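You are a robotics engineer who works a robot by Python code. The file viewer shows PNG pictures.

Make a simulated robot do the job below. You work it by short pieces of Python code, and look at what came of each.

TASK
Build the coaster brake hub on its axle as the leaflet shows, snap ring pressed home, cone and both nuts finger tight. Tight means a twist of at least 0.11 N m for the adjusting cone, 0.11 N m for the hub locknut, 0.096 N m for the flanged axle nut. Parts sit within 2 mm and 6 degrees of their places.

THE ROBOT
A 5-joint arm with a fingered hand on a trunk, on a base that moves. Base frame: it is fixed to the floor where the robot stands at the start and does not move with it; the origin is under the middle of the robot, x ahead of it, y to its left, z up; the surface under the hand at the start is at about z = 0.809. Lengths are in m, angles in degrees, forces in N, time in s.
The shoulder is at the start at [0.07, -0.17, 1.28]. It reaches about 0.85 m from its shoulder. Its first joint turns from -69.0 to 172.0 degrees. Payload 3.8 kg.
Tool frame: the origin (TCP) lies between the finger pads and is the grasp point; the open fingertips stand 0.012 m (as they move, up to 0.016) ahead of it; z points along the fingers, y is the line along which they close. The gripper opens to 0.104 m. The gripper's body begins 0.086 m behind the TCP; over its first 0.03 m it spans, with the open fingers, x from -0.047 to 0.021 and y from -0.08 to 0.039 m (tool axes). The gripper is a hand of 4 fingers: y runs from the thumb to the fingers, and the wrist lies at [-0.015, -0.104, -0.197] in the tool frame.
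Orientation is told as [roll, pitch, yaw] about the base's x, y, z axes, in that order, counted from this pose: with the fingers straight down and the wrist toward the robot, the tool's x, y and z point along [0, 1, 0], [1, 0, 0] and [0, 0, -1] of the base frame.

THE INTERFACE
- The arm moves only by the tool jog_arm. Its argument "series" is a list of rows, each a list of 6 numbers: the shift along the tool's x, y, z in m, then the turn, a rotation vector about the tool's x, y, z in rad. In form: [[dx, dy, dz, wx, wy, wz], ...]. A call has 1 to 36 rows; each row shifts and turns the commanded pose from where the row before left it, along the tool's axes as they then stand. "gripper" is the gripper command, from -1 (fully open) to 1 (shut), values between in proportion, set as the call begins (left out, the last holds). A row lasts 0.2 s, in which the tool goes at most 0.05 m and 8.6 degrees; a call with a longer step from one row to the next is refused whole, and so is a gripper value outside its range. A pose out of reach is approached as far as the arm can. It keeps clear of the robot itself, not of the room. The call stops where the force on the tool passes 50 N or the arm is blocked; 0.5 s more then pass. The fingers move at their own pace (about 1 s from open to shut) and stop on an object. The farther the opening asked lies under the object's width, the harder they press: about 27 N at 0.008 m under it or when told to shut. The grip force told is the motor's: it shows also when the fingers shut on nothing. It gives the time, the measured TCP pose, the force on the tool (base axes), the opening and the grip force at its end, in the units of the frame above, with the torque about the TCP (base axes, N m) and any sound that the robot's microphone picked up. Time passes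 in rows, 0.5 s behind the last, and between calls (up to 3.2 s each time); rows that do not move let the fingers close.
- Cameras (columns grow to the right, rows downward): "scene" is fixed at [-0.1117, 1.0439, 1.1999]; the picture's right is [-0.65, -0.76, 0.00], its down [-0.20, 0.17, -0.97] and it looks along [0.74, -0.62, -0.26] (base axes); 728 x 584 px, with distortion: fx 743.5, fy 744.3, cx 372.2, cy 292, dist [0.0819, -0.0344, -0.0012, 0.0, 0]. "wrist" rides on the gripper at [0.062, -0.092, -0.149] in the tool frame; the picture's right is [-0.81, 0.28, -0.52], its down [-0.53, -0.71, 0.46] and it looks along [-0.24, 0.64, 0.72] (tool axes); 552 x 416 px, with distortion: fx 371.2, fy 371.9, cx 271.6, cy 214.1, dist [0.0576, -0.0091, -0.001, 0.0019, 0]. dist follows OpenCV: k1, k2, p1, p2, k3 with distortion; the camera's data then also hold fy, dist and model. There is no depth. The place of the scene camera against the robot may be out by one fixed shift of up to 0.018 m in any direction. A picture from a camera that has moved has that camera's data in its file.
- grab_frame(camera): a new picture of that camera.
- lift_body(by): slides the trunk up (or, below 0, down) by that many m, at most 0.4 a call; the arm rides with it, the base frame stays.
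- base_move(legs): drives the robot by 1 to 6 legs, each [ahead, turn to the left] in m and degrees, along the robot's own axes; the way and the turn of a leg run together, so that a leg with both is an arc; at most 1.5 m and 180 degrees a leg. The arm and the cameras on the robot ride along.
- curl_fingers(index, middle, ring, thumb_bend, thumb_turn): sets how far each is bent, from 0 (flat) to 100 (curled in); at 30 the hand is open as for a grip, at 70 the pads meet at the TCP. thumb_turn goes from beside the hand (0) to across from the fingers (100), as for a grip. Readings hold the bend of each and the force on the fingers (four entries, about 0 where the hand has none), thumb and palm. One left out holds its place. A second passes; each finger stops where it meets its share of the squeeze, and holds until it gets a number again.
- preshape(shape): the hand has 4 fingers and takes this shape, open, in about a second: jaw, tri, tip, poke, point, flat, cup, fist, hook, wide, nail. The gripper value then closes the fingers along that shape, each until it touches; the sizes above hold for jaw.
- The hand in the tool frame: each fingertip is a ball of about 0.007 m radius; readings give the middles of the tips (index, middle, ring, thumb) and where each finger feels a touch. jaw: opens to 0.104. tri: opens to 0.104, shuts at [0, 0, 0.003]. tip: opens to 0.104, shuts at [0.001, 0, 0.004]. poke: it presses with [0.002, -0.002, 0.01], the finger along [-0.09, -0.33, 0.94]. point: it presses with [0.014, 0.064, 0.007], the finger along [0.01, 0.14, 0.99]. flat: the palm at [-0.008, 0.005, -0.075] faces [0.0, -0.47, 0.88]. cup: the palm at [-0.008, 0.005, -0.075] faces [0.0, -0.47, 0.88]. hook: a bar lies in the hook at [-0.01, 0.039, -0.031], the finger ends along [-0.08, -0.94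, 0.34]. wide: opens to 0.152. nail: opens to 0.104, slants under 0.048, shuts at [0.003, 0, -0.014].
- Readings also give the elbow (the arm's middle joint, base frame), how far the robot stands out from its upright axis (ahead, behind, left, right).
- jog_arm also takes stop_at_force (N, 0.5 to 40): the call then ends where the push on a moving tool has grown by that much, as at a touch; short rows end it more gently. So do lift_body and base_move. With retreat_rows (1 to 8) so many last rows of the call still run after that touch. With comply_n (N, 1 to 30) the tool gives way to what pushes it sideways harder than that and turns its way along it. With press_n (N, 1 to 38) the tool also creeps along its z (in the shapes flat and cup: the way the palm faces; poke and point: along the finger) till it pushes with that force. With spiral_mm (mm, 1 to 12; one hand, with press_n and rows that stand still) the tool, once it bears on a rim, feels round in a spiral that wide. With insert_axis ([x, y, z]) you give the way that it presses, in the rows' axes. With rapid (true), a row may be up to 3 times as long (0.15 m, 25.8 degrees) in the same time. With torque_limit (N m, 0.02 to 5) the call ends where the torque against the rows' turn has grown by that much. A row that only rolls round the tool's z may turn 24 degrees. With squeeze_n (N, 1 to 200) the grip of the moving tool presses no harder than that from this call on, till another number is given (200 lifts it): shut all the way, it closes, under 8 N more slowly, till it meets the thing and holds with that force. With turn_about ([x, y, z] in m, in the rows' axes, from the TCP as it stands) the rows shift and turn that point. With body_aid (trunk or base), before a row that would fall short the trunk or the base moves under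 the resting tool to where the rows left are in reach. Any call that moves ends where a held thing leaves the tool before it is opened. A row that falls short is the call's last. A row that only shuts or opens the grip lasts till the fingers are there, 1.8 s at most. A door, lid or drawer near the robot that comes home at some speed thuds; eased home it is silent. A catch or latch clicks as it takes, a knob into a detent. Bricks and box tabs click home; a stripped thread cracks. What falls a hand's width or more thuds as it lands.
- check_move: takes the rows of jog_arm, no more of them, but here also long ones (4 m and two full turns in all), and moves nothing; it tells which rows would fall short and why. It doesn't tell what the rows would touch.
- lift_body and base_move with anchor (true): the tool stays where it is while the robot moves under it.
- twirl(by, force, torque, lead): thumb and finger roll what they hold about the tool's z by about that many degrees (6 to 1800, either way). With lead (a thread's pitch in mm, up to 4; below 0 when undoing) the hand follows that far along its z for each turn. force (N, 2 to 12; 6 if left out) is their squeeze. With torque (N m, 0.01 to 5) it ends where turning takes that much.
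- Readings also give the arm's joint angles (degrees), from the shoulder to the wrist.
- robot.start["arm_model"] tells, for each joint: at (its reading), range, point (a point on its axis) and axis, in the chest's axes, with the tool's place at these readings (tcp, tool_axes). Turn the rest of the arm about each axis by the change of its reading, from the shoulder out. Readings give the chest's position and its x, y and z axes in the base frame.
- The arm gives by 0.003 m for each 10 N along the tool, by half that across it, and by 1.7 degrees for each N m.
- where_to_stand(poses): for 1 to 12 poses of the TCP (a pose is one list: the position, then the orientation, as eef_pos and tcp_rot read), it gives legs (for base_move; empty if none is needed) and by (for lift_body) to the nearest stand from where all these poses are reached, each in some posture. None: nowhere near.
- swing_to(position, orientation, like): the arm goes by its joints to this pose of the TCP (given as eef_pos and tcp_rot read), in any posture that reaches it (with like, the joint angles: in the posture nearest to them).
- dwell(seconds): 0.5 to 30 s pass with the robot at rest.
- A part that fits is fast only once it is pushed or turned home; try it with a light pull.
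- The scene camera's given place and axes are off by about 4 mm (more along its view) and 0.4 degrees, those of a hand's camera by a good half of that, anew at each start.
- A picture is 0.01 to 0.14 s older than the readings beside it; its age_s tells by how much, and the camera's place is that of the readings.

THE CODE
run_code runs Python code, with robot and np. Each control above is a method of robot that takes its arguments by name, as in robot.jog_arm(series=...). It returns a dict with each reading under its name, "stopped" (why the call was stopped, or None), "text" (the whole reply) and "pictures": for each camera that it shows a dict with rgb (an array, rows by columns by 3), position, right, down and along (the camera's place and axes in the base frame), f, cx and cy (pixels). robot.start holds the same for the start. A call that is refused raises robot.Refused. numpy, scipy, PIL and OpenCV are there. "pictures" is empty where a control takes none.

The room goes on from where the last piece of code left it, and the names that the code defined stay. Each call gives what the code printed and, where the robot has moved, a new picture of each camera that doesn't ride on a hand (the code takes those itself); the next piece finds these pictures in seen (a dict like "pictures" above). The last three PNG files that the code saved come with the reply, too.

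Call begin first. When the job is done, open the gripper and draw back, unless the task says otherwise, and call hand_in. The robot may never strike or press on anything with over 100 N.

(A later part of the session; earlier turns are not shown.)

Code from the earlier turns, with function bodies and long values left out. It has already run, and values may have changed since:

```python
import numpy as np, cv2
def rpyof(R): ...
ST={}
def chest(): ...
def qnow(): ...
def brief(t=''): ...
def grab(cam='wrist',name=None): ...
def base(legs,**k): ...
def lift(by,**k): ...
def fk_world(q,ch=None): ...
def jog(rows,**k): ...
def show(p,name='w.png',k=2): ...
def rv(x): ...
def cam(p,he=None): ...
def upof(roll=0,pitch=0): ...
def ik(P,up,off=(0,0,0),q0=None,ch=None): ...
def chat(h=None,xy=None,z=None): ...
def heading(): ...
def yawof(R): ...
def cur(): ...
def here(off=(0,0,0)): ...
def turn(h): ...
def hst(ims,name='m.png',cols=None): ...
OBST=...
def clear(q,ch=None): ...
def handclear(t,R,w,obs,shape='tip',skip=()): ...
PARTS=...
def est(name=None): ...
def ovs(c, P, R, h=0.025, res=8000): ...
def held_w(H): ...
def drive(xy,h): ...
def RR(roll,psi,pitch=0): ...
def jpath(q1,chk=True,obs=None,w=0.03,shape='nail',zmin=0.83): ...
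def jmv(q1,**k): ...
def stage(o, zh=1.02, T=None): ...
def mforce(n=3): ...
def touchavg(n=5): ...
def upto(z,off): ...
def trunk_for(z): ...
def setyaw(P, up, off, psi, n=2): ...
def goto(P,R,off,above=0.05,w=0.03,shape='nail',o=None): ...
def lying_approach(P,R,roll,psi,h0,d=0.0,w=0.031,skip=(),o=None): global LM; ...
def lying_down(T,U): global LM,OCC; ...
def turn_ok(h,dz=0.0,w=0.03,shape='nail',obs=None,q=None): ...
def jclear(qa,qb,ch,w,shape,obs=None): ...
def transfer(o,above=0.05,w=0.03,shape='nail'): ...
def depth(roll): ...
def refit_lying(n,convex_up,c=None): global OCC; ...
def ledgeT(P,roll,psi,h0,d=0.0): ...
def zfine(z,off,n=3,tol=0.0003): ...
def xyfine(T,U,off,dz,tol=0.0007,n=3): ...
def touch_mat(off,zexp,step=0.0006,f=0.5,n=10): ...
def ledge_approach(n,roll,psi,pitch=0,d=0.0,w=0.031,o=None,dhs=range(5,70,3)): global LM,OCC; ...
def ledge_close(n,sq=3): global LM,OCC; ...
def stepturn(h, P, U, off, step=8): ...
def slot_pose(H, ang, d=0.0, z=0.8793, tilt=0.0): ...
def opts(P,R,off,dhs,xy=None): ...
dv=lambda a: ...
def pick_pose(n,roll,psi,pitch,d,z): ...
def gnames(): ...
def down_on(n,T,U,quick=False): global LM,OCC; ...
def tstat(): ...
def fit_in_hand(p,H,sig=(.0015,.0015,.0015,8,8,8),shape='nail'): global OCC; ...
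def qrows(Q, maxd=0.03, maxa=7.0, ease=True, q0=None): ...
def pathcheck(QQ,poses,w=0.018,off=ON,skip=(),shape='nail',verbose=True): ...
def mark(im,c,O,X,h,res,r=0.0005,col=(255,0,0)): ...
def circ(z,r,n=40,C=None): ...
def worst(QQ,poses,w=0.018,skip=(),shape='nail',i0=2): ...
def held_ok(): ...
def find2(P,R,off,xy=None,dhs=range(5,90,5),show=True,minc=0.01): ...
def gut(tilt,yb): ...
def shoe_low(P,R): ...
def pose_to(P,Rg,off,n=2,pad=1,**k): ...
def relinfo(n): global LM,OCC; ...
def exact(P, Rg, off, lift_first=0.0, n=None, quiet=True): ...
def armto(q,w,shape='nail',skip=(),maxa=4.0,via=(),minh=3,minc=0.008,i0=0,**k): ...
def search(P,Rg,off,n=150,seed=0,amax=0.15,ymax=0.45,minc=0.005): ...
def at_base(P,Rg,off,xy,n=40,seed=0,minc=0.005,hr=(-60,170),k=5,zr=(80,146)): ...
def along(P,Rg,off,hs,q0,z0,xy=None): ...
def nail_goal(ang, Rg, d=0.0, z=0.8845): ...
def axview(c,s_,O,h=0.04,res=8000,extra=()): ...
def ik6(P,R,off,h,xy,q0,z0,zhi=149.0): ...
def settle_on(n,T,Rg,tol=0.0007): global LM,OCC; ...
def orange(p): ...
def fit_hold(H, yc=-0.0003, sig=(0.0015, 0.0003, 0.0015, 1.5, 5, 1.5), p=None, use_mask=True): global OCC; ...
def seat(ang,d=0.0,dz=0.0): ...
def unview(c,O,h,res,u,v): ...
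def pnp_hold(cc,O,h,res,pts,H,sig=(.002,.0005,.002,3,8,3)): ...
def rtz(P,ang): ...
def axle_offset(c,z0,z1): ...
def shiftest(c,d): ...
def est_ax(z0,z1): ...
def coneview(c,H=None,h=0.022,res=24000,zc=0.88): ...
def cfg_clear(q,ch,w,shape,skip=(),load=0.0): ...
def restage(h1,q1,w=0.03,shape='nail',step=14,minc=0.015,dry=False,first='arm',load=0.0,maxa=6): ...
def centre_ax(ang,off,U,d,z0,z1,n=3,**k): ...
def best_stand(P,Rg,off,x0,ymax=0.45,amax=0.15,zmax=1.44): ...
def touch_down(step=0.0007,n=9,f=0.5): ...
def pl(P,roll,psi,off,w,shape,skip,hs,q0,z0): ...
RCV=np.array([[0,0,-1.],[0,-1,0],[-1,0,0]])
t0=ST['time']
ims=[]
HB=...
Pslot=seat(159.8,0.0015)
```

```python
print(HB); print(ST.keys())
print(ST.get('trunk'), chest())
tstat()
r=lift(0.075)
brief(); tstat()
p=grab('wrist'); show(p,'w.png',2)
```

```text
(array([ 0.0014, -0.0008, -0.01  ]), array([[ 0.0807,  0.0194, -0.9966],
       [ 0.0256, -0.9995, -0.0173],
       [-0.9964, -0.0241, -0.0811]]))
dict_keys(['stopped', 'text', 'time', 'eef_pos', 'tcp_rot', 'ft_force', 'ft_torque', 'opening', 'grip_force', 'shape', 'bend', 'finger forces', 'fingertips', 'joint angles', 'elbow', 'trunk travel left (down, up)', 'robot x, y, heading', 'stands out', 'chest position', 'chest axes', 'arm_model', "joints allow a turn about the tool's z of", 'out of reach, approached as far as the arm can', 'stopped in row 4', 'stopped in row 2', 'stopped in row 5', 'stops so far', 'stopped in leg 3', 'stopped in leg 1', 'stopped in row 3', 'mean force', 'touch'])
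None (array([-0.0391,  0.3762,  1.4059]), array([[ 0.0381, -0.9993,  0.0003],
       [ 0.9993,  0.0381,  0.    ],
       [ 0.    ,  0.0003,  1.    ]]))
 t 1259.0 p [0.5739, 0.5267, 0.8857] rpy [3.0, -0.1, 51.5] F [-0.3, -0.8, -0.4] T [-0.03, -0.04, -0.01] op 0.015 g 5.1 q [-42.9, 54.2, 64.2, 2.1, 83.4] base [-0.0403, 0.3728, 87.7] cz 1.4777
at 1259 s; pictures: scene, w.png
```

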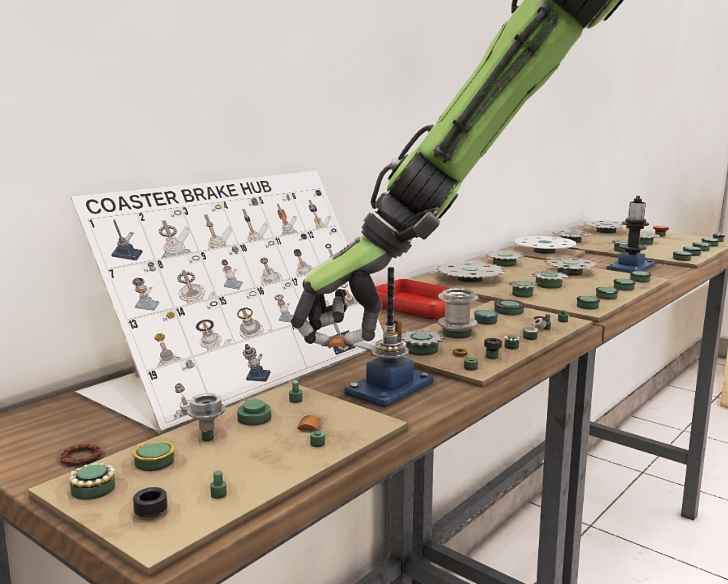

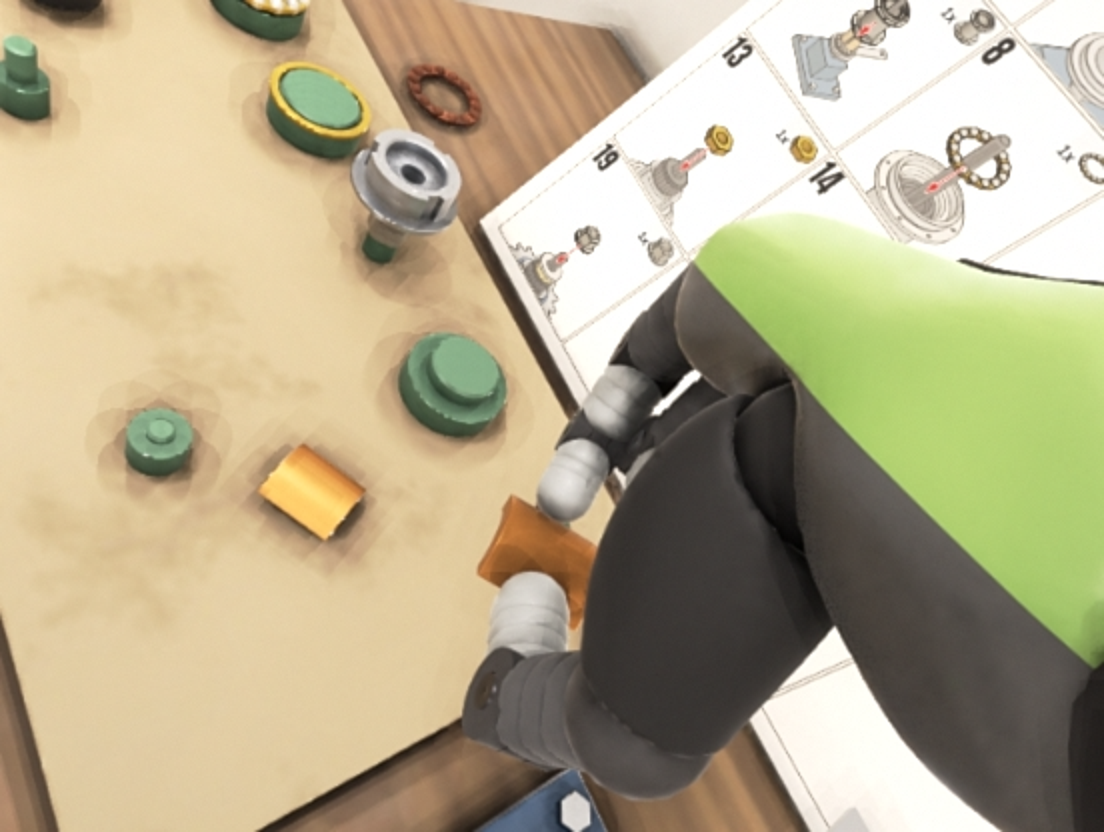

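```python
import dis, io
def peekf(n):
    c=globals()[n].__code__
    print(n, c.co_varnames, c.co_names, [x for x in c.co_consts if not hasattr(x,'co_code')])
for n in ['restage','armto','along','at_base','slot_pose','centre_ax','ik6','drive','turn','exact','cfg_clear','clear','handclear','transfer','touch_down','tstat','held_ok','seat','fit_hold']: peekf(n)
print(ST['trunk travel left (down, up)'])
P,Rt=slot_pose(HB,159.8)
print(P,rpyof(Rt))
print(PARTS.keys() if hasattr(PARTS,'keys') else PARTS)
print(OBST)
```

```text
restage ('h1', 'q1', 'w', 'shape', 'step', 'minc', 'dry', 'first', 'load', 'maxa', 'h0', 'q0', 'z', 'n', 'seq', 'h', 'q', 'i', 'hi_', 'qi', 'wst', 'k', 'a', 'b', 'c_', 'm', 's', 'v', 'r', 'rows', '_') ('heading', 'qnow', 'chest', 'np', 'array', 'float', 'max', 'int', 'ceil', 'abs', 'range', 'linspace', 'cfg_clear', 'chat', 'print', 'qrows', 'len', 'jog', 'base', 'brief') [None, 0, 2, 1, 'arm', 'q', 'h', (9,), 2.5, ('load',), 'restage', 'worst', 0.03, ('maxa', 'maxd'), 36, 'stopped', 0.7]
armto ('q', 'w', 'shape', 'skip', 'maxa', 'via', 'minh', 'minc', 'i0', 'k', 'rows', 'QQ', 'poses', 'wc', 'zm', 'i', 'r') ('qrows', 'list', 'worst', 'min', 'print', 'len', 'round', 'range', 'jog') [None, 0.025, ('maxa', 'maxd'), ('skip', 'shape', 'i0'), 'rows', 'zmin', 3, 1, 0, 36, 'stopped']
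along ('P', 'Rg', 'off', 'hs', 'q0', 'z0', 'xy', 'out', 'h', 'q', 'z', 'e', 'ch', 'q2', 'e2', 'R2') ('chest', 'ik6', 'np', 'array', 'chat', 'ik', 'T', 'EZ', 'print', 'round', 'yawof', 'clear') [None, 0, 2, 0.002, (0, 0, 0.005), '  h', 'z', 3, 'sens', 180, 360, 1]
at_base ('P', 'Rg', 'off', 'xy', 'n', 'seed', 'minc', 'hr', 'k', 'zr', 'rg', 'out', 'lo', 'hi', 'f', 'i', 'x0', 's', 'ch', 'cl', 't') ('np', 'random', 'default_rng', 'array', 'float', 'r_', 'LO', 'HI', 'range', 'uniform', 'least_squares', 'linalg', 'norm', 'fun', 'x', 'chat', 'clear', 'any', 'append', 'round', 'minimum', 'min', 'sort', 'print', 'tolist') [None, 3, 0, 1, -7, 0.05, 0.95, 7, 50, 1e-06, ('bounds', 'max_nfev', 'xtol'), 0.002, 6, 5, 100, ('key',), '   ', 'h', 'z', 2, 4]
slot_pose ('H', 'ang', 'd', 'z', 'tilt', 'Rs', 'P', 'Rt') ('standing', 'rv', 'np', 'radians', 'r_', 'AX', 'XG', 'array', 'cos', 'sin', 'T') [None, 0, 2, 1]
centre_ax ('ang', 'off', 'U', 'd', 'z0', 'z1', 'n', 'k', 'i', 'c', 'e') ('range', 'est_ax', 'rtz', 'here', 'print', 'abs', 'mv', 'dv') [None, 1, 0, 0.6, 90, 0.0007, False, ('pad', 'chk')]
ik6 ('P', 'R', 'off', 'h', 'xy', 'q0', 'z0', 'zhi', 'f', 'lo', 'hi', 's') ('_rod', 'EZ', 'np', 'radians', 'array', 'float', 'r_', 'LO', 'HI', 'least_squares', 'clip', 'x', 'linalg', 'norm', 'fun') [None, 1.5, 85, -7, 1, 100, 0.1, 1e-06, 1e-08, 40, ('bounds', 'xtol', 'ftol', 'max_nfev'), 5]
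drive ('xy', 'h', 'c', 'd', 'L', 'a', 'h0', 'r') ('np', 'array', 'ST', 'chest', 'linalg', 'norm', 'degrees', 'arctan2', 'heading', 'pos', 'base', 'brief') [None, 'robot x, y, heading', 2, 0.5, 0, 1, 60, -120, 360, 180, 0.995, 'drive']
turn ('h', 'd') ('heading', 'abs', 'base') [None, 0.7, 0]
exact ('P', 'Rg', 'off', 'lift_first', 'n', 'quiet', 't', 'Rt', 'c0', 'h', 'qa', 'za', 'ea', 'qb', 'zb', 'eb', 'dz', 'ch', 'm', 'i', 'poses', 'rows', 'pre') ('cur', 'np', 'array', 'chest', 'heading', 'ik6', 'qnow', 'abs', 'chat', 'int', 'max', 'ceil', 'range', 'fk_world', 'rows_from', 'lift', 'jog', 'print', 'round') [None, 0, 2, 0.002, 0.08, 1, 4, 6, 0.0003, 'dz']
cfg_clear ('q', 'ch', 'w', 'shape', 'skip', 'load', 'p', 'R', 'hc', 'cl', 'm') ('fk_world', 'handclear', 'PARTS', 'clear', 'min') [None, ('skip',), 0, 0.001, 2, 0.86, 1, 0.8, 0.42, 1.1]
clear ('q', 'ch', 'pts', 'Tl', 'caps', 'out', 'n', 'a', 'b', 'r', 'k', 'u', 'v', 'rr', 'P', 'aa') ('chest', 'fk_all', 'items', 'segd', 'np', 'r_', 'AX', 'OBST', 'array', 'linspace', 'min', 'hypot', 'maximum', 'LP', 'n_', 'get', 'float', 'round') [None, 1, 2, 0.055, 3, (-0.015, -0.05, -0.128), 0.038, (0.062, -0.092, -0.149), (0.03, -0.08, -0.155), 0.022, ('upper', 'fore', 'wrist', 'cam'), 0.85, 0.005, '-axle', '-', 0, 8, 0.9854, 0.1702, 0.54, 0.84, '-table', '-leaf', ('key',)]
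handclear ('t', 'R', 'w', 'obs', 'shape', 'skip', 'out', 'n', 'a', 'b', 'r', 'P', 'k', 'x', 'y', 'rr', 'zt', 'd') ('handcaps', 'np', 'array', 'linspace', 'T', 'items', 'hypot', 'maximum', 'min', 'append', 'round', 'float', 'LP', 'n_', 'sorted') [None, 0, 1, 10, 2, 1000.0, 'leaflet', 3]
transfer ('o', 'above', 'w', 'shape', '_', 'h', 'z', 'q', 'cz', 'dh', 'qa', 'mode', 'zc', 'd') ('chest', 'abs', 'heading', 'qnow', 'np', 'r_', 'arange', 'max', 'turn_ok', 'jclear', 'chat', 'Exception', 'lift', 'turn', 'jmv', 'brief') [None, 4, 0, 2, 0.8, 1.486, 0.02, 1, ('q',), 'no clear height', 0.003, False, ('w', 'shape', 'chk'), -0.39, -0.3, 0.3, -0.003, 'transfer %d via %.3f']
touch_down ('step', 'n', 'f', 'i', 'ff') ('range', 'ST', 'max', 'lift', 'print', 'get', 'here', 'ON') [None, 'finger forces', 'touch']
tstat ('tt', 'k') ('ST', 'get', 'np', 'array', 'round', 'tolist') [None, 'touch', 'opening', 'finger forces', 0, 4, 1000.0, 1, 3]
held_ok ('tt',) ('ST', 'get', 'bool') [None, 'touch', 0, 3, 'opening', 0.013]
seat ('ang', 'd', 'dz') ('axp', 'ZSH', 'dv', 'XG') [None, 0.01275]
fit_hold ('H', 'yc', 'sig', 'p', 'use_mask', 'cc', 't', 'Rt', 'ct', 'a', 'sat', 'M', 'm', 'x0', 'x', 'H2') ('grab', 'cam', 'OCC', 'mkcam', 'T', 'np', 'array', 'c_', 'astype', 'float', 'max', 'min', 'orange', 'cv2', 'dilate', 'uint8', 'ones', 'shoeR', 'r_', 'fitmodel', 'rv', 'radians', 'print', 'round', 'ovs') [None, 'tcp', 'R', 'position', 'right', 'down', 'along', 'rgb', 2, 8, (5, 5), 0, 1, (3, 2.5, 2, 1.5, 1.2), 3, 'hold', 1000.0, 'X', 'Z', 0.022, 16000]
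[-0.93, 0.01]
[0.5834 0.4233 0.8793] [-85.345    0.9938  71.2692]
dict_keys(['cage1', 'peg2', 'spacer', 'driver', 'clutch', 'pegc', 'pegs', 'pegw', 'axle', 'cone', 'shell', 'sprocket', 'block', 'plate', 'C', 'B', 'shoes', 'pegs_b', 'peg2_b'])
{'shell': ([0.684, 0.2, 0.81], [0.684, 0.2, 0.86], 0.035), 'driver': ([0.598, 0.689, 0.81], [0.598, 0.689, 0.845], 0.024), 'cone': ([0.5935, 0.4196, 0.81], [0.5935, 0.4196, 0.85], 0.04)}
at 1259 s; pictures: none, as the robot has not moved
```

```python
PARTS.pop('B',None)
print({k:(np.round(v,3).tolist() if not isinstance(v,(list,tuple)) else v) for k,v in PARTS.items()})
OB=HB[0]
for roll in (-85,-82):
    Rg=RR(roll,69.8)
    print('roll',roll)
    for xy in (None,(-0.11,0.30),(-0.08,0.33)):
        print(' xy',xy)
        along(seat(159.8),Rg,OB,range(36,58,4),(27,45,130,-85,-45),0.9,xy=xy)
```

```text
{'cage1': (0.5733, 0.827, 0.021, 0.829), 'peg2': (0.6117, 0.6212, 0.015, 0.829), 'spacer': (0.5864, 0.7584, 0.021, 0.826), 'driver': (0.598, 0.689, 0.0215, 0.859), 'clutch': (0.4968, 0.8029, 0.015, 0.829), 'pegc': (0.4823, 0.7395, 0.007, 0.836), 'pegs': (0.622, 0.552, 0.0035, 0.836), 'pegw': (0.513, 0.597, 0.009, 0.826), 'axle': (np.float64(0.5935), np.float64(0.4196), 0.0045, np.float64(0.9705)), 'cone': (np.float64(0.5935), np.float64(0.4196), 0.025, 0.868), 'shell': (0.684, 0.2, 0.03, 0.875), 'sprocket': (0.664, 0.297, 0.035, 0.829), 'block': (np.float64(0.5935), np.float64(0.4196), 0.033, 0.842), 'plate': (np.float64(0.5935), np.float64(0.4196), 0.062, 0.816), 'C': (np.float64(0.5520872832432941), np.float64(0.5833424140940467), 0.017, 0.82), 'shoes': (np.float64(0.5935), np.float64(0.4196), 0.015, 0.894), 'pegs_b': (0.622, 0.552, 0.0075, 0.824), 'peg2_b': (0.6117, 0.6212, 0.021, 0.823)}
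roll -85
 xy None
  h 40 z 0.899 [ 28.  38. 141. -90. -54.] sens -0.6 (0.032, 'wrist-table')
  h 44 z 0.922 [ 17.  55. 142. -86. -35.] sens -1.2 (0.032, 'wrist-table')
 xy (-0.11, 0.3)
  h 52 z 0.894 [ 27.  53. 126. -82. -41.] sens -0.7 (0.032, 'wrist-table')
  h 56 z 0.927 [  8.  75. 128. -79. -14.] sens -1.6 (0.032, 'wrist-table')
 xy (-0.08, 0.33)
  h 48 z 0.899 [ 26.  50. 133. -86. -44.] sens -0.7 (0.032, 'wrist-table')
  h 52 z 0.925 [  9.  71. 135. -82. -18.] sens -1.6 (0.032, 'wrist-table')
roll -82
 xy None
  h 36 z 0.873 [ 40.  25. 137. -97. -66.] sens -0.2 (0.038, 'wrist-table')
  h 40 z 0.926 [ 25.  39. 140. -89. -50.] sens -0.6 (0.038, 'wrist-table')
  h 44 z 0.945 [ 13.  55. 142. -85. -32.] sens -1.3 (0.038, 'wrist-table')
 xy (-0.11, 0.3)
  h 48 z 0.868 [ 40.  39. 123. -87. -56.] sens -0.2 (0.038, 'wrist-table')
  h 52 z 0.924 [ 23.  54. 126. -81. -37.] sens -0.8 (0.038, 'wrist-table')
  h 56 z 0.952 [  5.  74. 128. -78. -10.] sens -1.8 (0.038, 'wrist-table')
 xy (-0.08, 0.33)
  h 44 z 0.878 [ 37.  36. 130. -91. -57.] sens -0.3 (0.038, 'wrist-table')
  h 48 z 0.926 [ 22.  50. 133. -84. -39.] sens -0.8 (0.038, 'wrist-table')
  h 52 z 0.949 [  6.  71. 134. -82. -15.] sens -1.8 (0.038, 'wrist-table')
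at 1259 s; pictures: none, as the robot has not moved
```

```python
print(ik(np.array([0.56,0.54,0.93]),upof(0),OB,qnow(),chat(50,None,1.478)))
def ikq(P,roll,h,xy,z,q0,pitch=0,off=None):
    off=OB if off is None else off
    ch=chat(h,xy,z)
    r=ik(np.array(P,float),upof(roll,pitch),off,q0,ch)
    return r,ch
q=qnow()
for (P,roll,h,xy,z) in [((0.56,0.54,0.93),0,70,None,1.478),((0.56,0.54,0.93),-10,52,None,1.478),((0.55,0.52,0.93),-20,50,(-0.11,0.30),1.478),((0.55,0.52,0.95),-20,50,(-0.11,0.30),1.38),((0.55,0.52,0.95),-35,50,(-0.11,0.30),1.28),((0.55,0.52,0.95),-50,50,(-0.11,0.30),1.18),((0.55,0.52,0.95),-65,50,(-0.11,0.30),1.08),((0.55,0.50,0.95),-82,50,(-0.11,0.30),0.98)]:
    r,ch=ikq(P,roll,h,xy,z,q)
    q=r[0]; print(P,roll,h,z,np.round(q),round(r[1],4),round(yawof(r[2]),1),cfg_clear(q,ch,0.015,'nail'))
```

```text
(array([  6.4683,  20.1024,  78.8838, -53.9594,  34.5915]), np.float64(1.0329107586202898e-09), array([[-0.3223,  0.9466,  0.    ],
       [ 0.9466,  0.3223,  0.    ],
       [ 0.    ,  0.    , -1.    ]]))
(0.56, 0.54, 0.93) 0 70 1.478 [-10.  38.  85. -70.  86.] 0.0 -8.0 (np.float64(0.05995051975665833), (67.1, 'palm', 'axle'), (0.117, 'wrist-axle'), array([0.5606, 0.5385, 0.92  ]))
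(0.56, 0.54, 0.93) -10 52 1.478 [  5.  22.  80. -53.  20.] 0.0 33.0 (np.float64(0.06034521602994514), (91.8, 'ring0', 'axle'), (0.104, 'wrist-axle'), array([0.5624, 0.5378, 0.9203]))
(0.55, 0.52, 0.93) -20 50 1.478 [ 22.  16.  57. -41.  -8.] 0.0 50.1 (np.float64(0.061033268025859955), (82.8, 'ring0', 'axle'), (0.101, 'wrist-axle'), array([0.5542, 0.5176, 0.921 ]))
(0.55, 0.52, 0.95) -20 50 1.38 [ 21.  20.  82. -67.  -3.] 0.0 45.0 (np.float64(0.08103326802584232), (82.4, 'ring0', 'axle'), (0.116, 'wrist-axle'), array([0.5539, 0.5172, 0.941 ]))
(0.55, 0.52, 0.95) -35 50 1.28 [ 22.  22.  98. -76. -22.] 0.0 60.4 (np.float64(0.08256736966903666), (84.4, 'thumb1', 'axle'), (0.123, 'wrist-axle'), array([0.5564, 0.5173, 0.9426]))
(0.55, 0.52, 0.95) -50 50 1.18 [ 24.  24. 111. -81. -38.] 0.0 71.3 (0.07940000000000001, (79.4, 'thumb1', 'axle'), (0.128, 'wrist-axle'), array([0.5584, 0.518 , 0.9446]))
(0.55, 0.52, 0.95) -65 50 1.08 [ 29.  26. 119. -82. -50.] 0.0 78.2 (0.07629999999999999, (76.3, 'thumb1', 'axle'), (0.119, 'cam-table'), array([0.5597, 0.5188, 0.947 ]))
(0.55, 0.5, 0.95) -82 50 0.98 [ 34.  32. 126. -81. -59.] 0.0 80.9 (0.0616, (61.6, 'thumb1', 'axle'), (0.084, 'cam-table'), array([0.5601, 0.4992, 0.95  ]))
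at 1259 s; pictures: none, as the robot has not moved
```

```python
r,ch=ikq((0.565,0.545,0.915),-10,46,None,1.478,(5,22,80,-53,20))
q1=r[0]; print(q1,r[1])
restage(46,q1,w=0.015,shape='nail',dry=True)
restage(46,q1,w=0.015,shape='nail',dry=True,step=8)
```

```text
[ 11.7635  14.6585  71.1921 -47.6217   7.338 ] 4.738677356651085e-12
restage 3 worst (np.float64(-0.025030299704238312), (22.3, 'index0', 'C'), (0.082, 'wrist-table'), array([0.5316, 0.5636, 0.835 ]))
restage 6 worst (np.float64(-0.02502146603513422), (36.9, 'ring0', 'cone'), (0.058, 'wrist-axle'), array([0.5486, 0.4989, 0.835 ]))
at 1259 s; pictures: none, as the robot has not moved
```

```python
def chk_seq(seq,w,shape,skip=(),load=0.0):
    # seq: list of (h,xy,z,q); linear interpolation; returns worst clearances and lowest tcp
    wst=None; zmin=9
    for a,b in zip(seq[:-1],seq[1:]):
        n=int(max(np.abs(np.array(b[3])-a[3]).max()/3,abs(b[0]-a[0])/2,abs(b[2]-a[2])/0.015,np.linalg.norm(np.array(b[1])-a[1])/0.015,1))
        for s in np.linspace(0,1,n+1):
            h=a[0]+s*(b[0]-a[0]); xy=np.array(a[1])+s*(np.array(b[1])-a[1]); z=a[2]+s*(b[2]-a[2]); q=np.array(a[3])+s*(np.array(b[3])-a[3])
            ch=chat(h,xy,z); p,R=fk_world(q,ch)
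            hc=handclear(p,R,w,PARTS,shape,skip)[0]; cl=clear(q,ch)
            zmin=min(zmin,p[2])
            m=min(hc[0]/1000,cl[0])
            if wst is None or m<wst[0]: wst=(round(m,4),hc,cl,np.round(p,3).tolist())
    return wst,round(zmin,3)
def state(): 
    c=chest()[0]; return (heading(),c[:2].copy(),c[2],qnow())
def jto(q,maxa=5,**k):
    rows=qrows([np.array(q,float)],maxd=0.03,maxa=maxa)[0]
    for i in range(0,len(rows),36):
        r=jog(rows[i:i+36],**k)
        if r.get('stopped'): print('STOP',r['stopped']); return r
    return r
print(type(qrows([qnow()+1],maxd=0.03,maxa=5)),len(qrows([qnow()+1],maxd=0.03,maxa=5)))
print(handclear(*cur(),0.015,PARTS,'nail',()), clear(qnow(),chest()))
s0=state(); seq=[s0]; q=s0[3]; h=s0[0]
for h1,P,roll in [(87.7,(0.565,0.535,0.93),0),(78,(0.565,0.54,0.93),-3),(68,(0.565,0.54,0.93),-6),(57,(0.565,0.54,0.93),-8),(46,(0.565,0.545,0.93),-10)]:
    r,ch=ikq(P,roll,h1,None,1.478,q); q=r[0]; print(h1,np.round(q),round(r[1],4),round(yawof(r[2])))
    seq.append((h,s0[1],s0[2],q)); seq.append((h1,s0[1],s0[2],q)); h=h1
print(chk_seq(seq,0.015,'nail'))
```

```text
<class 'tuple'> 3
[(51.5, 'palm', 'axle'), (61.9, 'thumb2', 'axle'), (63.1, 'palm', 'axle')] (0.034, 'wrist-axle')
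87.7 [-49.  61.  67.  13.  73.] 0.0 73
78 [-31.  50.  87. -44.  85.] 0.0776 24
68 [ -8.  37.  84. -64.  67.] 0.0 8
57 [  1.  27.  81. -55.  35.] 0.0 26
46 [ 11.  15.  75. -51.   8.] 0.0 36
((0.034, (51.7, 'palm', 'axle'), (0.034, 'wrist-axle'), [0.574, 0.526, 0.887]), np.float64(0.887))
at 1259 s; pictures: none, as the robot has not moved
```

```python
s0=state(); xy0,z0_=s0[1],s0[2]
qa=ikq((0.565,0.535,0.95),0,87.7,None,z0_,s0[3])[0][0]
qb=ikq((0.565,0.54,0.95),-6,68,None,z0_,(-8,37,84,-64,67))[0][0]
qc=ikq((0.565,0.54,0.93),-8,57,None,z0_,qb)[0][0]
qd=ikq((0.565,0.545,0.93),-10,46,None,z0_,qc)[0][0]
qm=(qa+qb)/2+np.array([0,0,8,0,0])
for h,q in [(87.7,qa),(87.7,qm),(78,qm),(78,qb),(68,qb),(68,qc),(57,qc),(57,qd),(46,qd)]:
    p,R=fk_world(q,chat(h,xy0,z0_)); print(h,np.round(q),np.round(p,3),np.round(rpyof(R)))
seq=[s0]+[(h,xy0,z0_,q) for h,q in [(87.7,qa),(87.7,qm),(78,qm),(78,qb),(68,qb),(68,qc),(57,qc),(57,qd),(46,qd)]]
print(chk_seq(seq[1:],0.015,'nail'))
```

```text
87.7 [-52.  65.  65.  23.  68.] [0.566 0.536 0.94 ] [-0.  0. 85.]
87.7 [-29.  51.  84. -25.  70.] [0.516 0.687 0.93 ] [-2. -8. 55.]
78 [-29.  51.  84. -25.  70.] [0.56  0.588 0.93 ] [-2. -8. 46.]
78 [ -7.  37.  87. -73.  73.] [0.528 0.64  0.94 ] [-6. -0. 10.]
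68 [ -7.  37.  87. -73.  73.] [0.566 0.538 0.94 ] [-6. -0.  0.]
68 [  1.  27.  81. -55.  35.] [0.525 0.651 0.92 ] [-8.  0. 37.]
57 [  1.  27.  81. -55.  35.] [0.567 0.538 0.92 ] [-8.  0. 26.]
57 [ 11.  15.  75. -51.   8.] [0.524 0.656 0.92 ] [-10.   0.  47.]
46 [ 11.  15.  75. -51.   8.] [0.567 0.543 0.92 ] [-10.  -0.  36.]
((0.0591, (59.1, 'thumb2', 'axle'), (0.075, 'wrist-axle'), [0.566, 0.536, 0.94]), np.float64(0.916))
at 1259 s; pictures: none, as the robot has not moved
```

```python
def run_seq(seq,maxa=5,hold=True):
    for h,xy,z,q in seq:
        if np.abs(np.array(q)-qnow()).max()>1.5:
            r=jto(q,maxa)
            if r.get('stopped'): return False
        if abs(h-heading())>0.7:
            turn(h)
        if abs(z-chest()[0][2])>0.004:
            lift(z-chest()[0][2])
        if hold and not held_ok(): print('LOST?'); tstat(); brief(); return False
    return True
ok=run_seq([(h,xy,chest()[0][2],q) for h,xy,z,q in seq[1:]])
print(ok); brief(); print(tstat())
```

```text
True
 t 1275.8 p [0.5689, 0.5451, 0.9206] rpy [-9.7, -0.1, 36.3] F [1.2, -0.5, -0.3] T [-0.01, -0.01, 0.01] op 0.015 g 5.2 q [11.3, 15.1, 75.0, -51.0, 8.2] base [-0.0438, 0.3746, 46.2] cz 1.4762
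(0.015, 7.3, 6.6, [[0.8, 10.1, -7.7], [3.6, -12.5, -8.7]])
at 1276 s; pictures: scene
```

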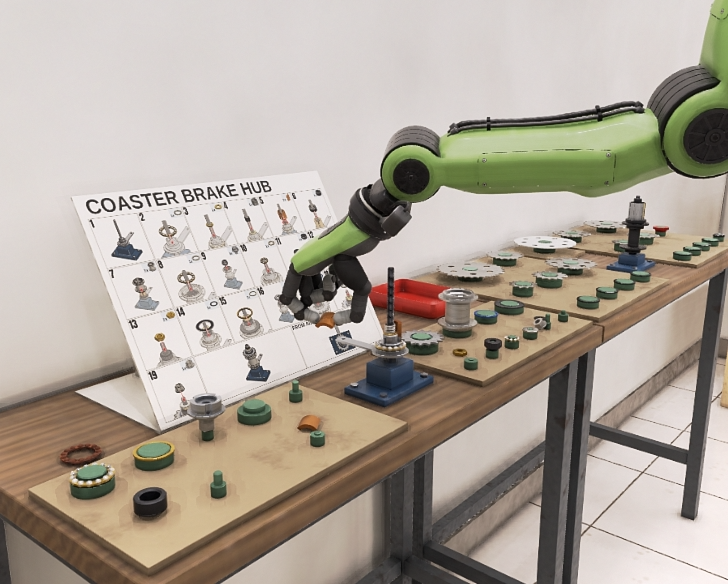

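```python
for i in range(2):
    h,xy,z,q=state()
    xy1=xy-0.045*np.array([np.cos(np.radians(h)),np.sin(np.radians(h))])
    r,ch=ikq((0.55,0.525,0.925),-15-5*i,h,xy1,z,q); print(np.round(r[0]),r[1])
    print(chk_seq([(h,xy,z,q),(h,xy,z,r[0]),(h,xy1,z,r[0])],0.015,'nail'))
    jto(r[0]); base([[-0.045,0]]); brief(); print(tstat())
h,xy,z,q=state()
seq=[(h,xy,z,q)]
for (P,roll,h1,z1) in [((0.55,0.52,0.925),-20,50,z),((0.55,0.52,0.92),-24,50,1.40),((0.55,0.52,0.92),-32,50,1.32),((0.55,0.52,0.92),-42,50,1.24),((0.55,0.52,0.92),-52,50,1.16),((0.55,0.52,0.92),-62,50,1.08),((0.55,0.51,0.92),-72,50,1.0),((0.55,0.50,0.92),-82,50,0.93)]:
    r,ch=ikq(P,roll,h1,xy,z1,q); q=r[0]; print(z1,np.round(q),round(r[1],4),round(yawof(r[2])))
    seq.append((seq[-1][0],xy,seq[-1][2],q)); seq.append((h1,xy,z1,q))
print(chk_seq(seq,0.015,'nail'))
```

```text
[ 15.  14.  69. -47.  -2.] 8.608135079579892e-12
((0.084, (84.0, 'ring0', 'axle'), (0.098, 'wrist-axle'), [0.553, 0.523, 0.916]), np.float64(0.916))
 t 1278.5 p [0.5516, 0.5222, 0.9158] rpy [-14.8, 0.2, 44.0] F [0.0, 0.1, -0.6] T [0.01, 0.03, 0.0] op 0.015 g 5.1 q [14.3, 14.2, 69.8, -47.1, -1.8] base [-0.069, 0.3395, 46.1] cz 1.4763
(0.015, 7.4, 6.7, [[1.0, 10.2, -9.0], [4.3, -11.8, -7.7]])
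[ 23.  13.  57. -40. -13.] 6.535103102271953e-12
((0.0863, (86.3, 'ring0', 'axle'), (0.1, 'wrist-axle'), [0.552, 0.525, 0.916]), np.float64(0.915))
 t 1281.3 p [0.5535, 0.5214, 0.9162] rpy [-20.0, 0.0, 51.7] F [-0.1, 0.4, -0.5] T [0.0, 0.03, 0.0] op 0.0151 g 4.9 q [22.7, 12.7, 57.0, -40.4, -13.2] base [-0.1056, 0.3087, 45.8] cz 1.4777
(0.0151, 7.4, 6.9, [[1.0, 10.1, -7.9], [4.8, -11.7, -8.1]])
1.4777 [ 19.  17.  61. -42.  -6.] 0.0 50
1.4 [ 16.  19.  78. -56.  -9.] 0.0 52
1.32 [ 16.  21.  93. -66. -18.] 0.0 59
1.24 [ 17.  24. 105. -73. -28.] 0.0 67
1.16 [ 20.  26. 114. -78. -37.] 0.0 72
1.08 [ 25.  27. 121. -82. -45.] 0.0 77
1.0 [ 31.  30. 126. -86. -53.] 0.0 78
0.93 [ 36.  32. 128. -86. -60.] 0.0 79
((0.0342, (34.2, 'ring0', 'axle'), (0.072, 'wrist-axle'), [0.567, 0.471, 0.916]), np.float64(0.911))
at 1281 s; pictures: scene
```

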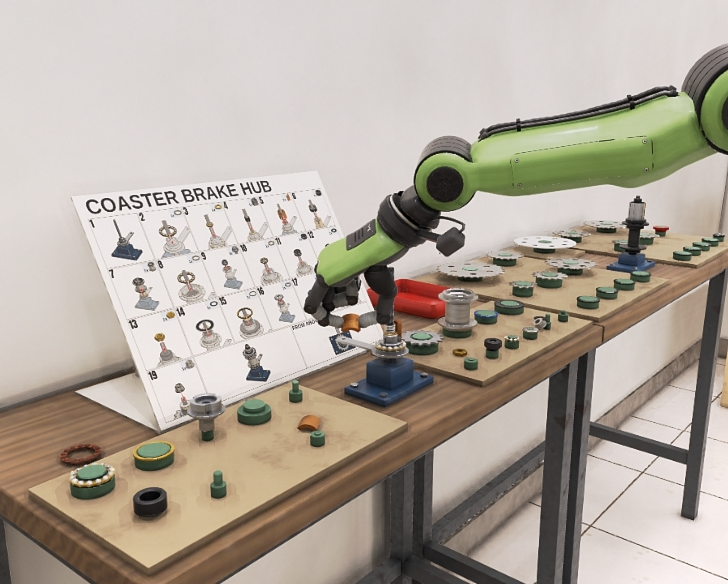

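```python
turn(50)
s2=[s for s in seq[2::2]]
ok=run_seq([(heading(),xy,z,q) for h,xy,z,q in s2[1:]])
print(ok); brief(); print(tstat())
c=est('b1') if False else None
p=grab('wrist'); show(p,'w.png',2)
```

```text
True
 t 1302.9 p [0.5571, 0.4941, 0.9187] rpy [-82.2, -0.1, 79.0] F [0.6, 0.2, -0.4] T [-0.02, -0.04, -0.03] op 0.0151 g 4.7 q [35.7, 32.7, 128.3, -85.7, -59.0] base [-0.1067, 0.3096, 50.0] cz 0.9303
(0.0151, 7.6, 7.2, [[1.6, 9.9, -8.1], [4.1, -13.1, -7.7]])
at 1303 s; pictures: scene, w.png
```

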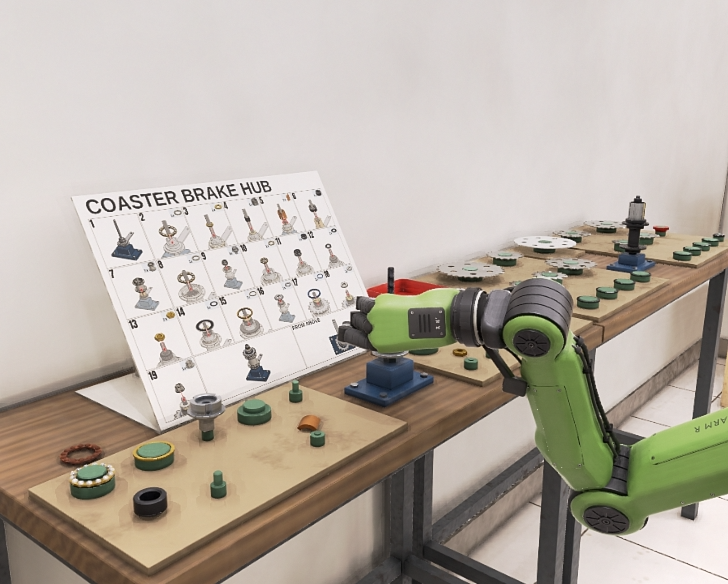

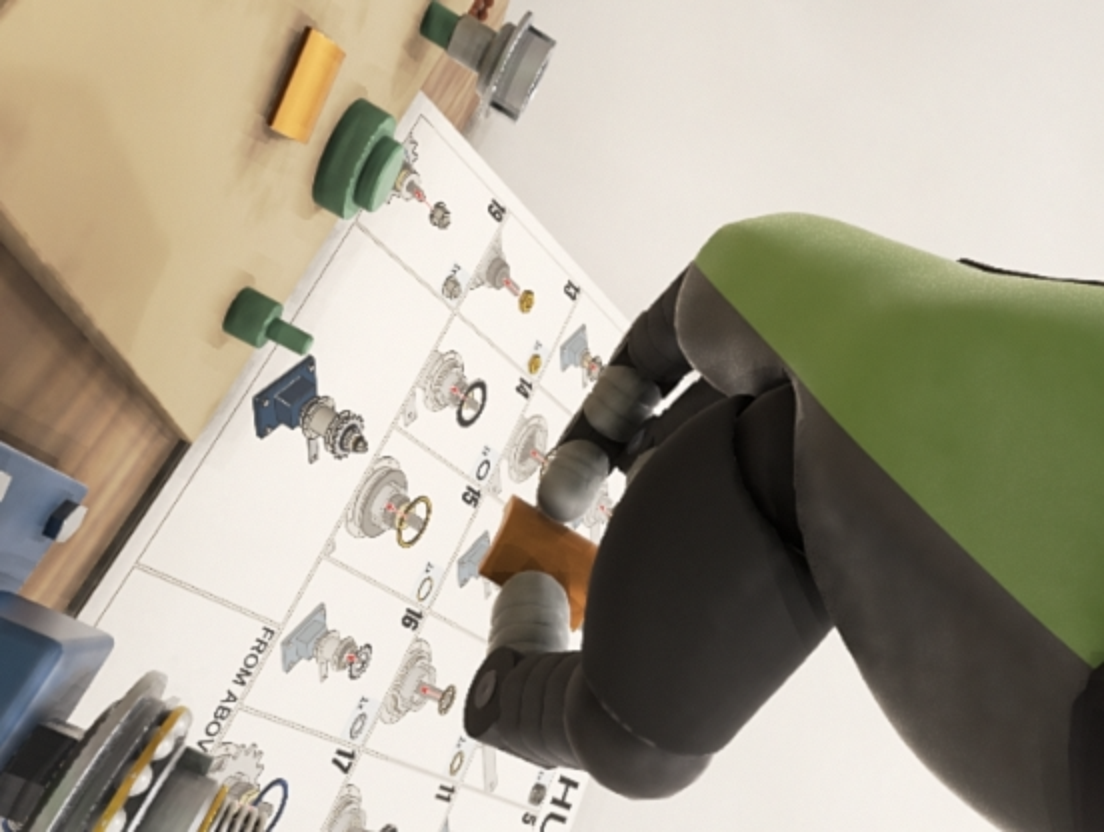

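```python
res=fit_hold(HB); print(type(res), len(res))
H2=res[0]; 
im=res[1]
hst([im],'a.png')
print(H2)
P,Rt=slot_pose(H2,159.8); print(P,rpyof(Rt))
h,xy,z,q=state()
for roll in (-85,-83):
  for d,dz in ((0.02,0.015),(0.0015,0.008),(0,0)):
    along(seat(159.8,d,dz),RR(roll,70.5),H2[0],(50,),(27,45,130,-85,-45),0.9,xy=xy)
```

```text
hold [  1.   -0.3 -10.1] X [ 0.126  0.034 -0.991] Z [-0.991 -0.029 -0.127]
<class 'tuple'> 2
(array([ 0.001 , -0.0003, -0.0101]), array([[ 0.1263,  0.0333, -0.9914],
       [ 0.0339, -0.999 , -0.0292],
       [-0.9914, -0.0299, -0.1273]]))
[0.5834 0.4233 0.8793] [-82.6826   1.6734  71.7444]
  h 50 z 0.891 [ 32.  47. 131. -88. -49.] sens -0.5 (0.052, 'wrist-table')
  h 50 z 0.909 [ 26.  51. 128. -82. -42.] sens -0.7 (0.04, 'wrist-table')
  h 50 z 0.903 [ 25.  52. 128. -81. -42.] sens -0.7 (0.032, 'wrist-table')
  h 50 z 0.913 [ 29.  47. 131. -87. -45.] sens -0.5 (0.055, 'wrist-table')
  h 50 z 0.928 [ 23.  52. 128. -81. -39.] sens -0.8 (0.044, 'wrist-table')
  h 50 z 0.921 [ 23.  52. 128. -81. -39.] sens -0.8 (0.036, 'wrist-table')
at 1303 s; pictures: a.png
```

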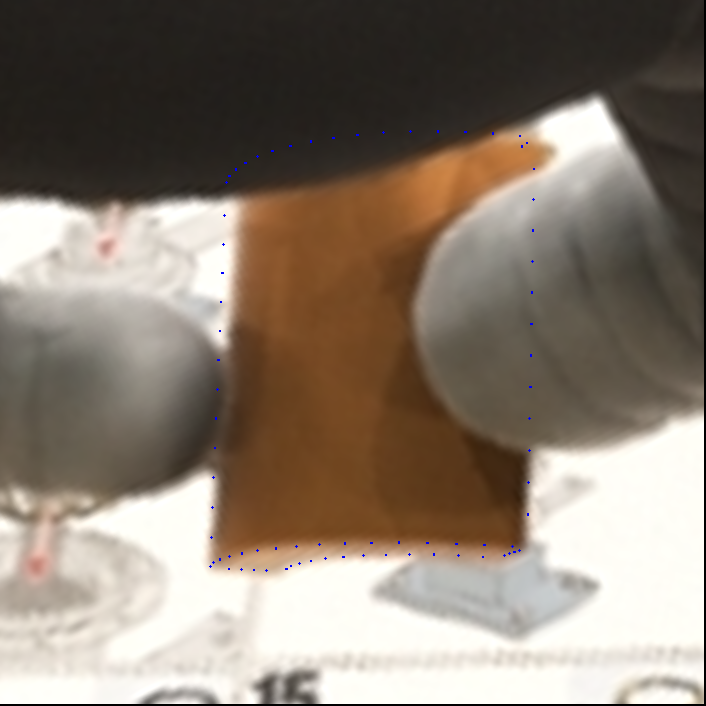

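```python
p=grab('wrist'); cc=cam(p); t,Rt=cur()
print(type(cc), cc.keys())
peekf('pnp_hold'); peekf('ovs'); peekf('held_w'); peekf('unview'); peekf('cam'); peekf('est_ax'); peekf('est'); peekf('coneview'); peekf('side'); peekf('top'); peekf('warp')
def Hrot(H,al=0,be=0,d=(0,0,0)):
    return (H[0]+np.array(d)*1e-3, rv(np.radians([0,al,be]))@H[1])
ims=[]
for al,be,d in [(0,0,(0,0,0)),(4,0,(0,0,0)),(-4,0,(0,0,0)),(0,3,(0,0,0))]:
    Hx=Hrot(HB,al,be,d); print(al,be,np.round(Hx[1][:,2],3))
    Pw,Rw=held_w(Hx)
    ims.append(ovs(cc,Pw,Rw,0.02,12000))
hst(ims,'a.png',cols=2)
```

```text
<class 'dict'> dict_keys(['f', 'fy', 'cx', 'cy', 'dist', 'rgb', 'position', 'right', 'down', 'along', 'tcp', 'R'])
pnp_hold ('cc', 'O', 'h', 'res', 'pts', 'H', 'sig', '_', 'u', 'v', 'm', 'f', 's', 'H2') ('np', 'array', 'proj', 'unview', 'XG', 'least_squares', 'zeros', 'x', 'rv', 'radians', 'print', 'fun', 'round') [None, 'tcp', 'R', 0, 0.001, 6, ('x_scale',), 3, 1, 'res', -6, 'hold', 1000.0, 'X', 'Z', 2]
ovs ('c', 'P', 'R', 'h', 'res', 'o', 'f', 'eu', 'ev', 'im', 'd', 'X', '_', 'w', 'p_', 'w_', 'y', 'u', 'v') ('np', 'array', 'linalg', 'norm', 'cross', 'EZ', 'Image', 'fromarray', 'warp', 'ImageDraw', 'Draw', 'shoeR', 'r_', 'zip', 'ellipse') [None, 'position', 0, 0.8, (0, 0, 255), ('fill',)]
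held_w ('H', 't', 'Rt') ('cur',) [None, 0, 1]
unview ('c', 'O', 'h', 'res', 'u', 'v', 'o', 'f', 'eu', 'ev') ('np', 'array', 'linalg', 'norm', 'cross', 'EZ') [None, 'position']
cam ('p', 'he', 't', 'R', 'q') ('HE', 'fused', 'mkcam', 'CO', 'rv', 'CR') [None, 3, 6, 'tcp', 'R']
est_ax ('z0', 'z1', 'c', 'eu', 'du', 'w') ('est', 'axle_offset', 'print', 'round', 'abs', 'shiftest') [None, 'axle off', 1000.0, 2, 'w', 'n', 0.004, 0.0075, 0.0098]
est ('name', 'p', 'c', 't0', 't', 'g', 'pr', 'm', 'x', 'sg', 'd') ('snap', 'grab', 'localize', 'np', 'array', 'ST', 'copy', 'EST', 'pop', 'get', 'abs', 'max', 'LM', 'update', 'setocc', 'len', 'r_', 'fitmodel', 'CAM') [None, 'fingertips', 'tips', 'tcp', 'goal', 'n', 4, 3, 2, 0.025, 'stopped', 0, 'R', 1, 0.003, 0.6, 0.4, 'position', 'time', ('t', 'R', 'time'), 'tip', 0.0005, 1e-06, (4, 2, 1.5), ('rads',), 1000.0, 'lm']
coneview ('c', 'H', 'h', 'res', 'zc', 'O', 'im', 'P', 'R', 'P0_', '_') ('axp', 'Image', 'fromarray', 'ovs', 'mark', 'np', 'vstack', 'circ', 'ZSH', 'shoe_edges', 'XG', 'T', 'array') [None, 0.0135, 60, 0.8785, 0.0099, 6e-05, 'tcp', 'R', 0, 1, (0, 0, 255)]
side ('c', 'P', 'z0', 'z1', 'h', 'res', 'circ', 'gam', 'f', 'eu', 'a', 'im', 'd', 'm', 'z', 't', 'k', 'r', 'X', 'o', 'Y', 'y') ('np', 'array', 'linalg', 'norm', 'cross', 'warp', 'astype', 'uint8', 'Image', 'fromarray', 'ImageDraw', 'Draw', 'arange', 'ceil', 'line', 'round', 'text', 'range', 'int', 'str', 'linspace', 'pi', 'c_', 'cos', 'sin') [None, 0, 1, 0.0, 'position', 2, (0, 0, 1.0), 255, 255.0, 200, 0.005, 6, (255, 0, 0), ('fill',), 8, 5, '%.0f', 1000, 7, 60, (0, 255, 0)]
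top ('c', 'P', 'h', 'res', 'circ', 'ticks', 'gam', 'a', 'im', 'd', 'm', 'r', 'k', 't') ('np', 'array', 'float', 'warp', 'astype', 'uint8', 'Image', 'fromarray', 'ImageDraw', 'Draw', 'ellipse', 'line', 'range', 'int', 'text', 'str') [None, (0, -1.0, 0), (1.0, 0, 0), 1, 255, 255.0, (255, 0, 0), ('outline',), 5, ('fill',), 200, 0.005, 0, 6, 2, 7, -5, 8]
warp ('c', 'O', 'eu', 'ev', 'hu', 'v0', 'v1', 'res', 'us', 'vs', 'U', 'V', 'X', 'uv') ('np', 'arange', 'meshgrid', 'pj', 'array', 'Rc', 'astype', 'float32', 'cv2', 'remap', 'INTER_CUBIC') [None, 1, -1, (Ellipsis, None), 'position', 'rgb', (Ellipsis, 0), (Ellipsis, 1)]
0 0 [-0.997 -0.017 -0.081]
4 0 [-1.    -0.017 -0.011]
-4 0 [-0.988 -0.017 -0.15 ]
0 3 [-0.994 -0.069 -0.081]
at 1303 s; pictures: a.png
```

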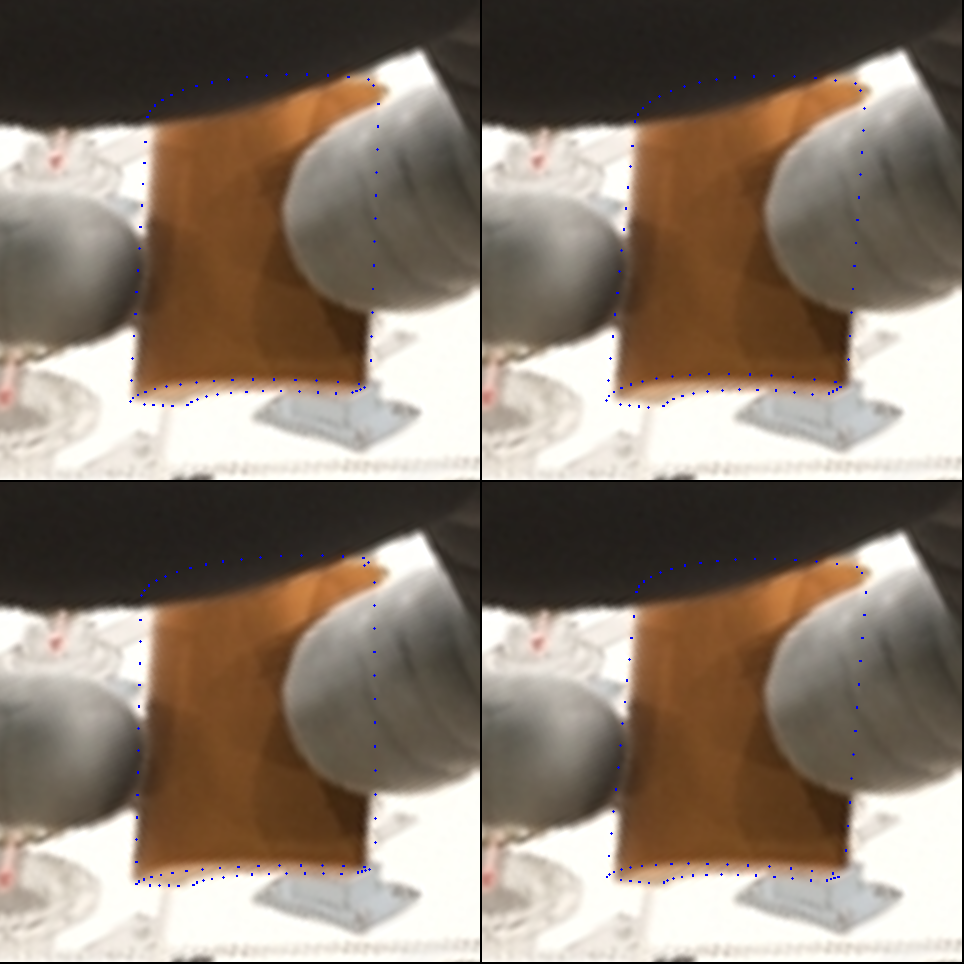

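```python
HB=Hrot(HB,2,1,(0,0.3,0)); OB=HB[0]
P,Rt=slot_pose(HB,159.8); print(rpyof(Rt))
Rg=RR(-84.5,71,1.5)
h,xy,z,q=state()
q1,z1,e=ik6(seat(159.8,0.02,0.016),Rg,OB,h,xy,q,0.91); print(q1,z1,e)
print(chk_seq([(h,xy,z,q),(h,xy,z,q1),(h,xy,z1,q1)],0.015,'nail'))
```

```text
[-87.3434   1.9917  71.333 ]
[ 28.9206  47.0094 130.9872 -86.9165 -47.8591] 0.9118782198515143 6.671327358093876e-11
((0.0154, (15.4, 'thumb0', 'shoes'), (0.055, 'wrist-table'), [0.574, 0.427, 0.898]), np.float64(0.898))
at 1303 s; pictures: none, as the robot has not moved
```

```python
jto(q1,3); lift(z1-chest()[0][2]); brief(); print(tstat())
print(rtz(here(OB),159.8))
c=est_ax(0.9,0.96)
print(rtz(here(OB),159.8))
im=coneview(c,HB,h=0.035,res=14000); hst([im],'a.png'); show(c,'w.png',2)
```

```text
t 1305.1 p [0.5739, 0.4271, 0.899] rpy [-84.4, 1.4, 70.8] F [0.9, 0.0, 0.3] T [-0.01, -0.03, 0.02] op 0.0151 g 5.1 q [29.2, 46.8, 131.1, -87.3, -48.1] base [-0.1067, 0.3096, 50.0] cz 0.9128
(0.0151, 7.6, 7.2, [[1.0, 9.9, -8.2], [3.7, -11.6, -8.3]])
[20.3  0.4 17.4]
axle off -1.4 w 3.9 n 0
Traceback (most recent call last):
  File "code224", line 3, in <module>
    c=est_ax(0.9,0.96)
  File "code173", line 9, in est_ax
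    c=est();eu,du,w=axle_offset(c,z0,z1);print('axle off',round(du*1e3,2),'w',round(w*1e3,2),'n',c['n']);assert abs(du)<0.004 and 0.0075<w<0.0098
                                                                                                                ^^^^^^^^^^^^^^^^^^^^^^^^^^^^^^^^^
AssertionError
at 1305 s; pictures: scene
```

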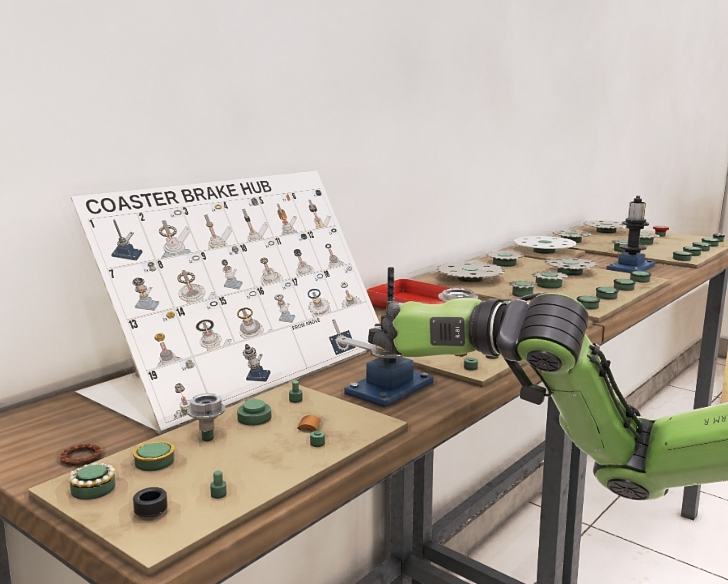

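```python
c=est(); print(c['n'])
im=coneview(c,HB,h=0.035,res=14000); hst([im],'a.png'); show(c,'w.png',2)
```

```text
0
at 1305 s; pictures: a.png, w.png
```

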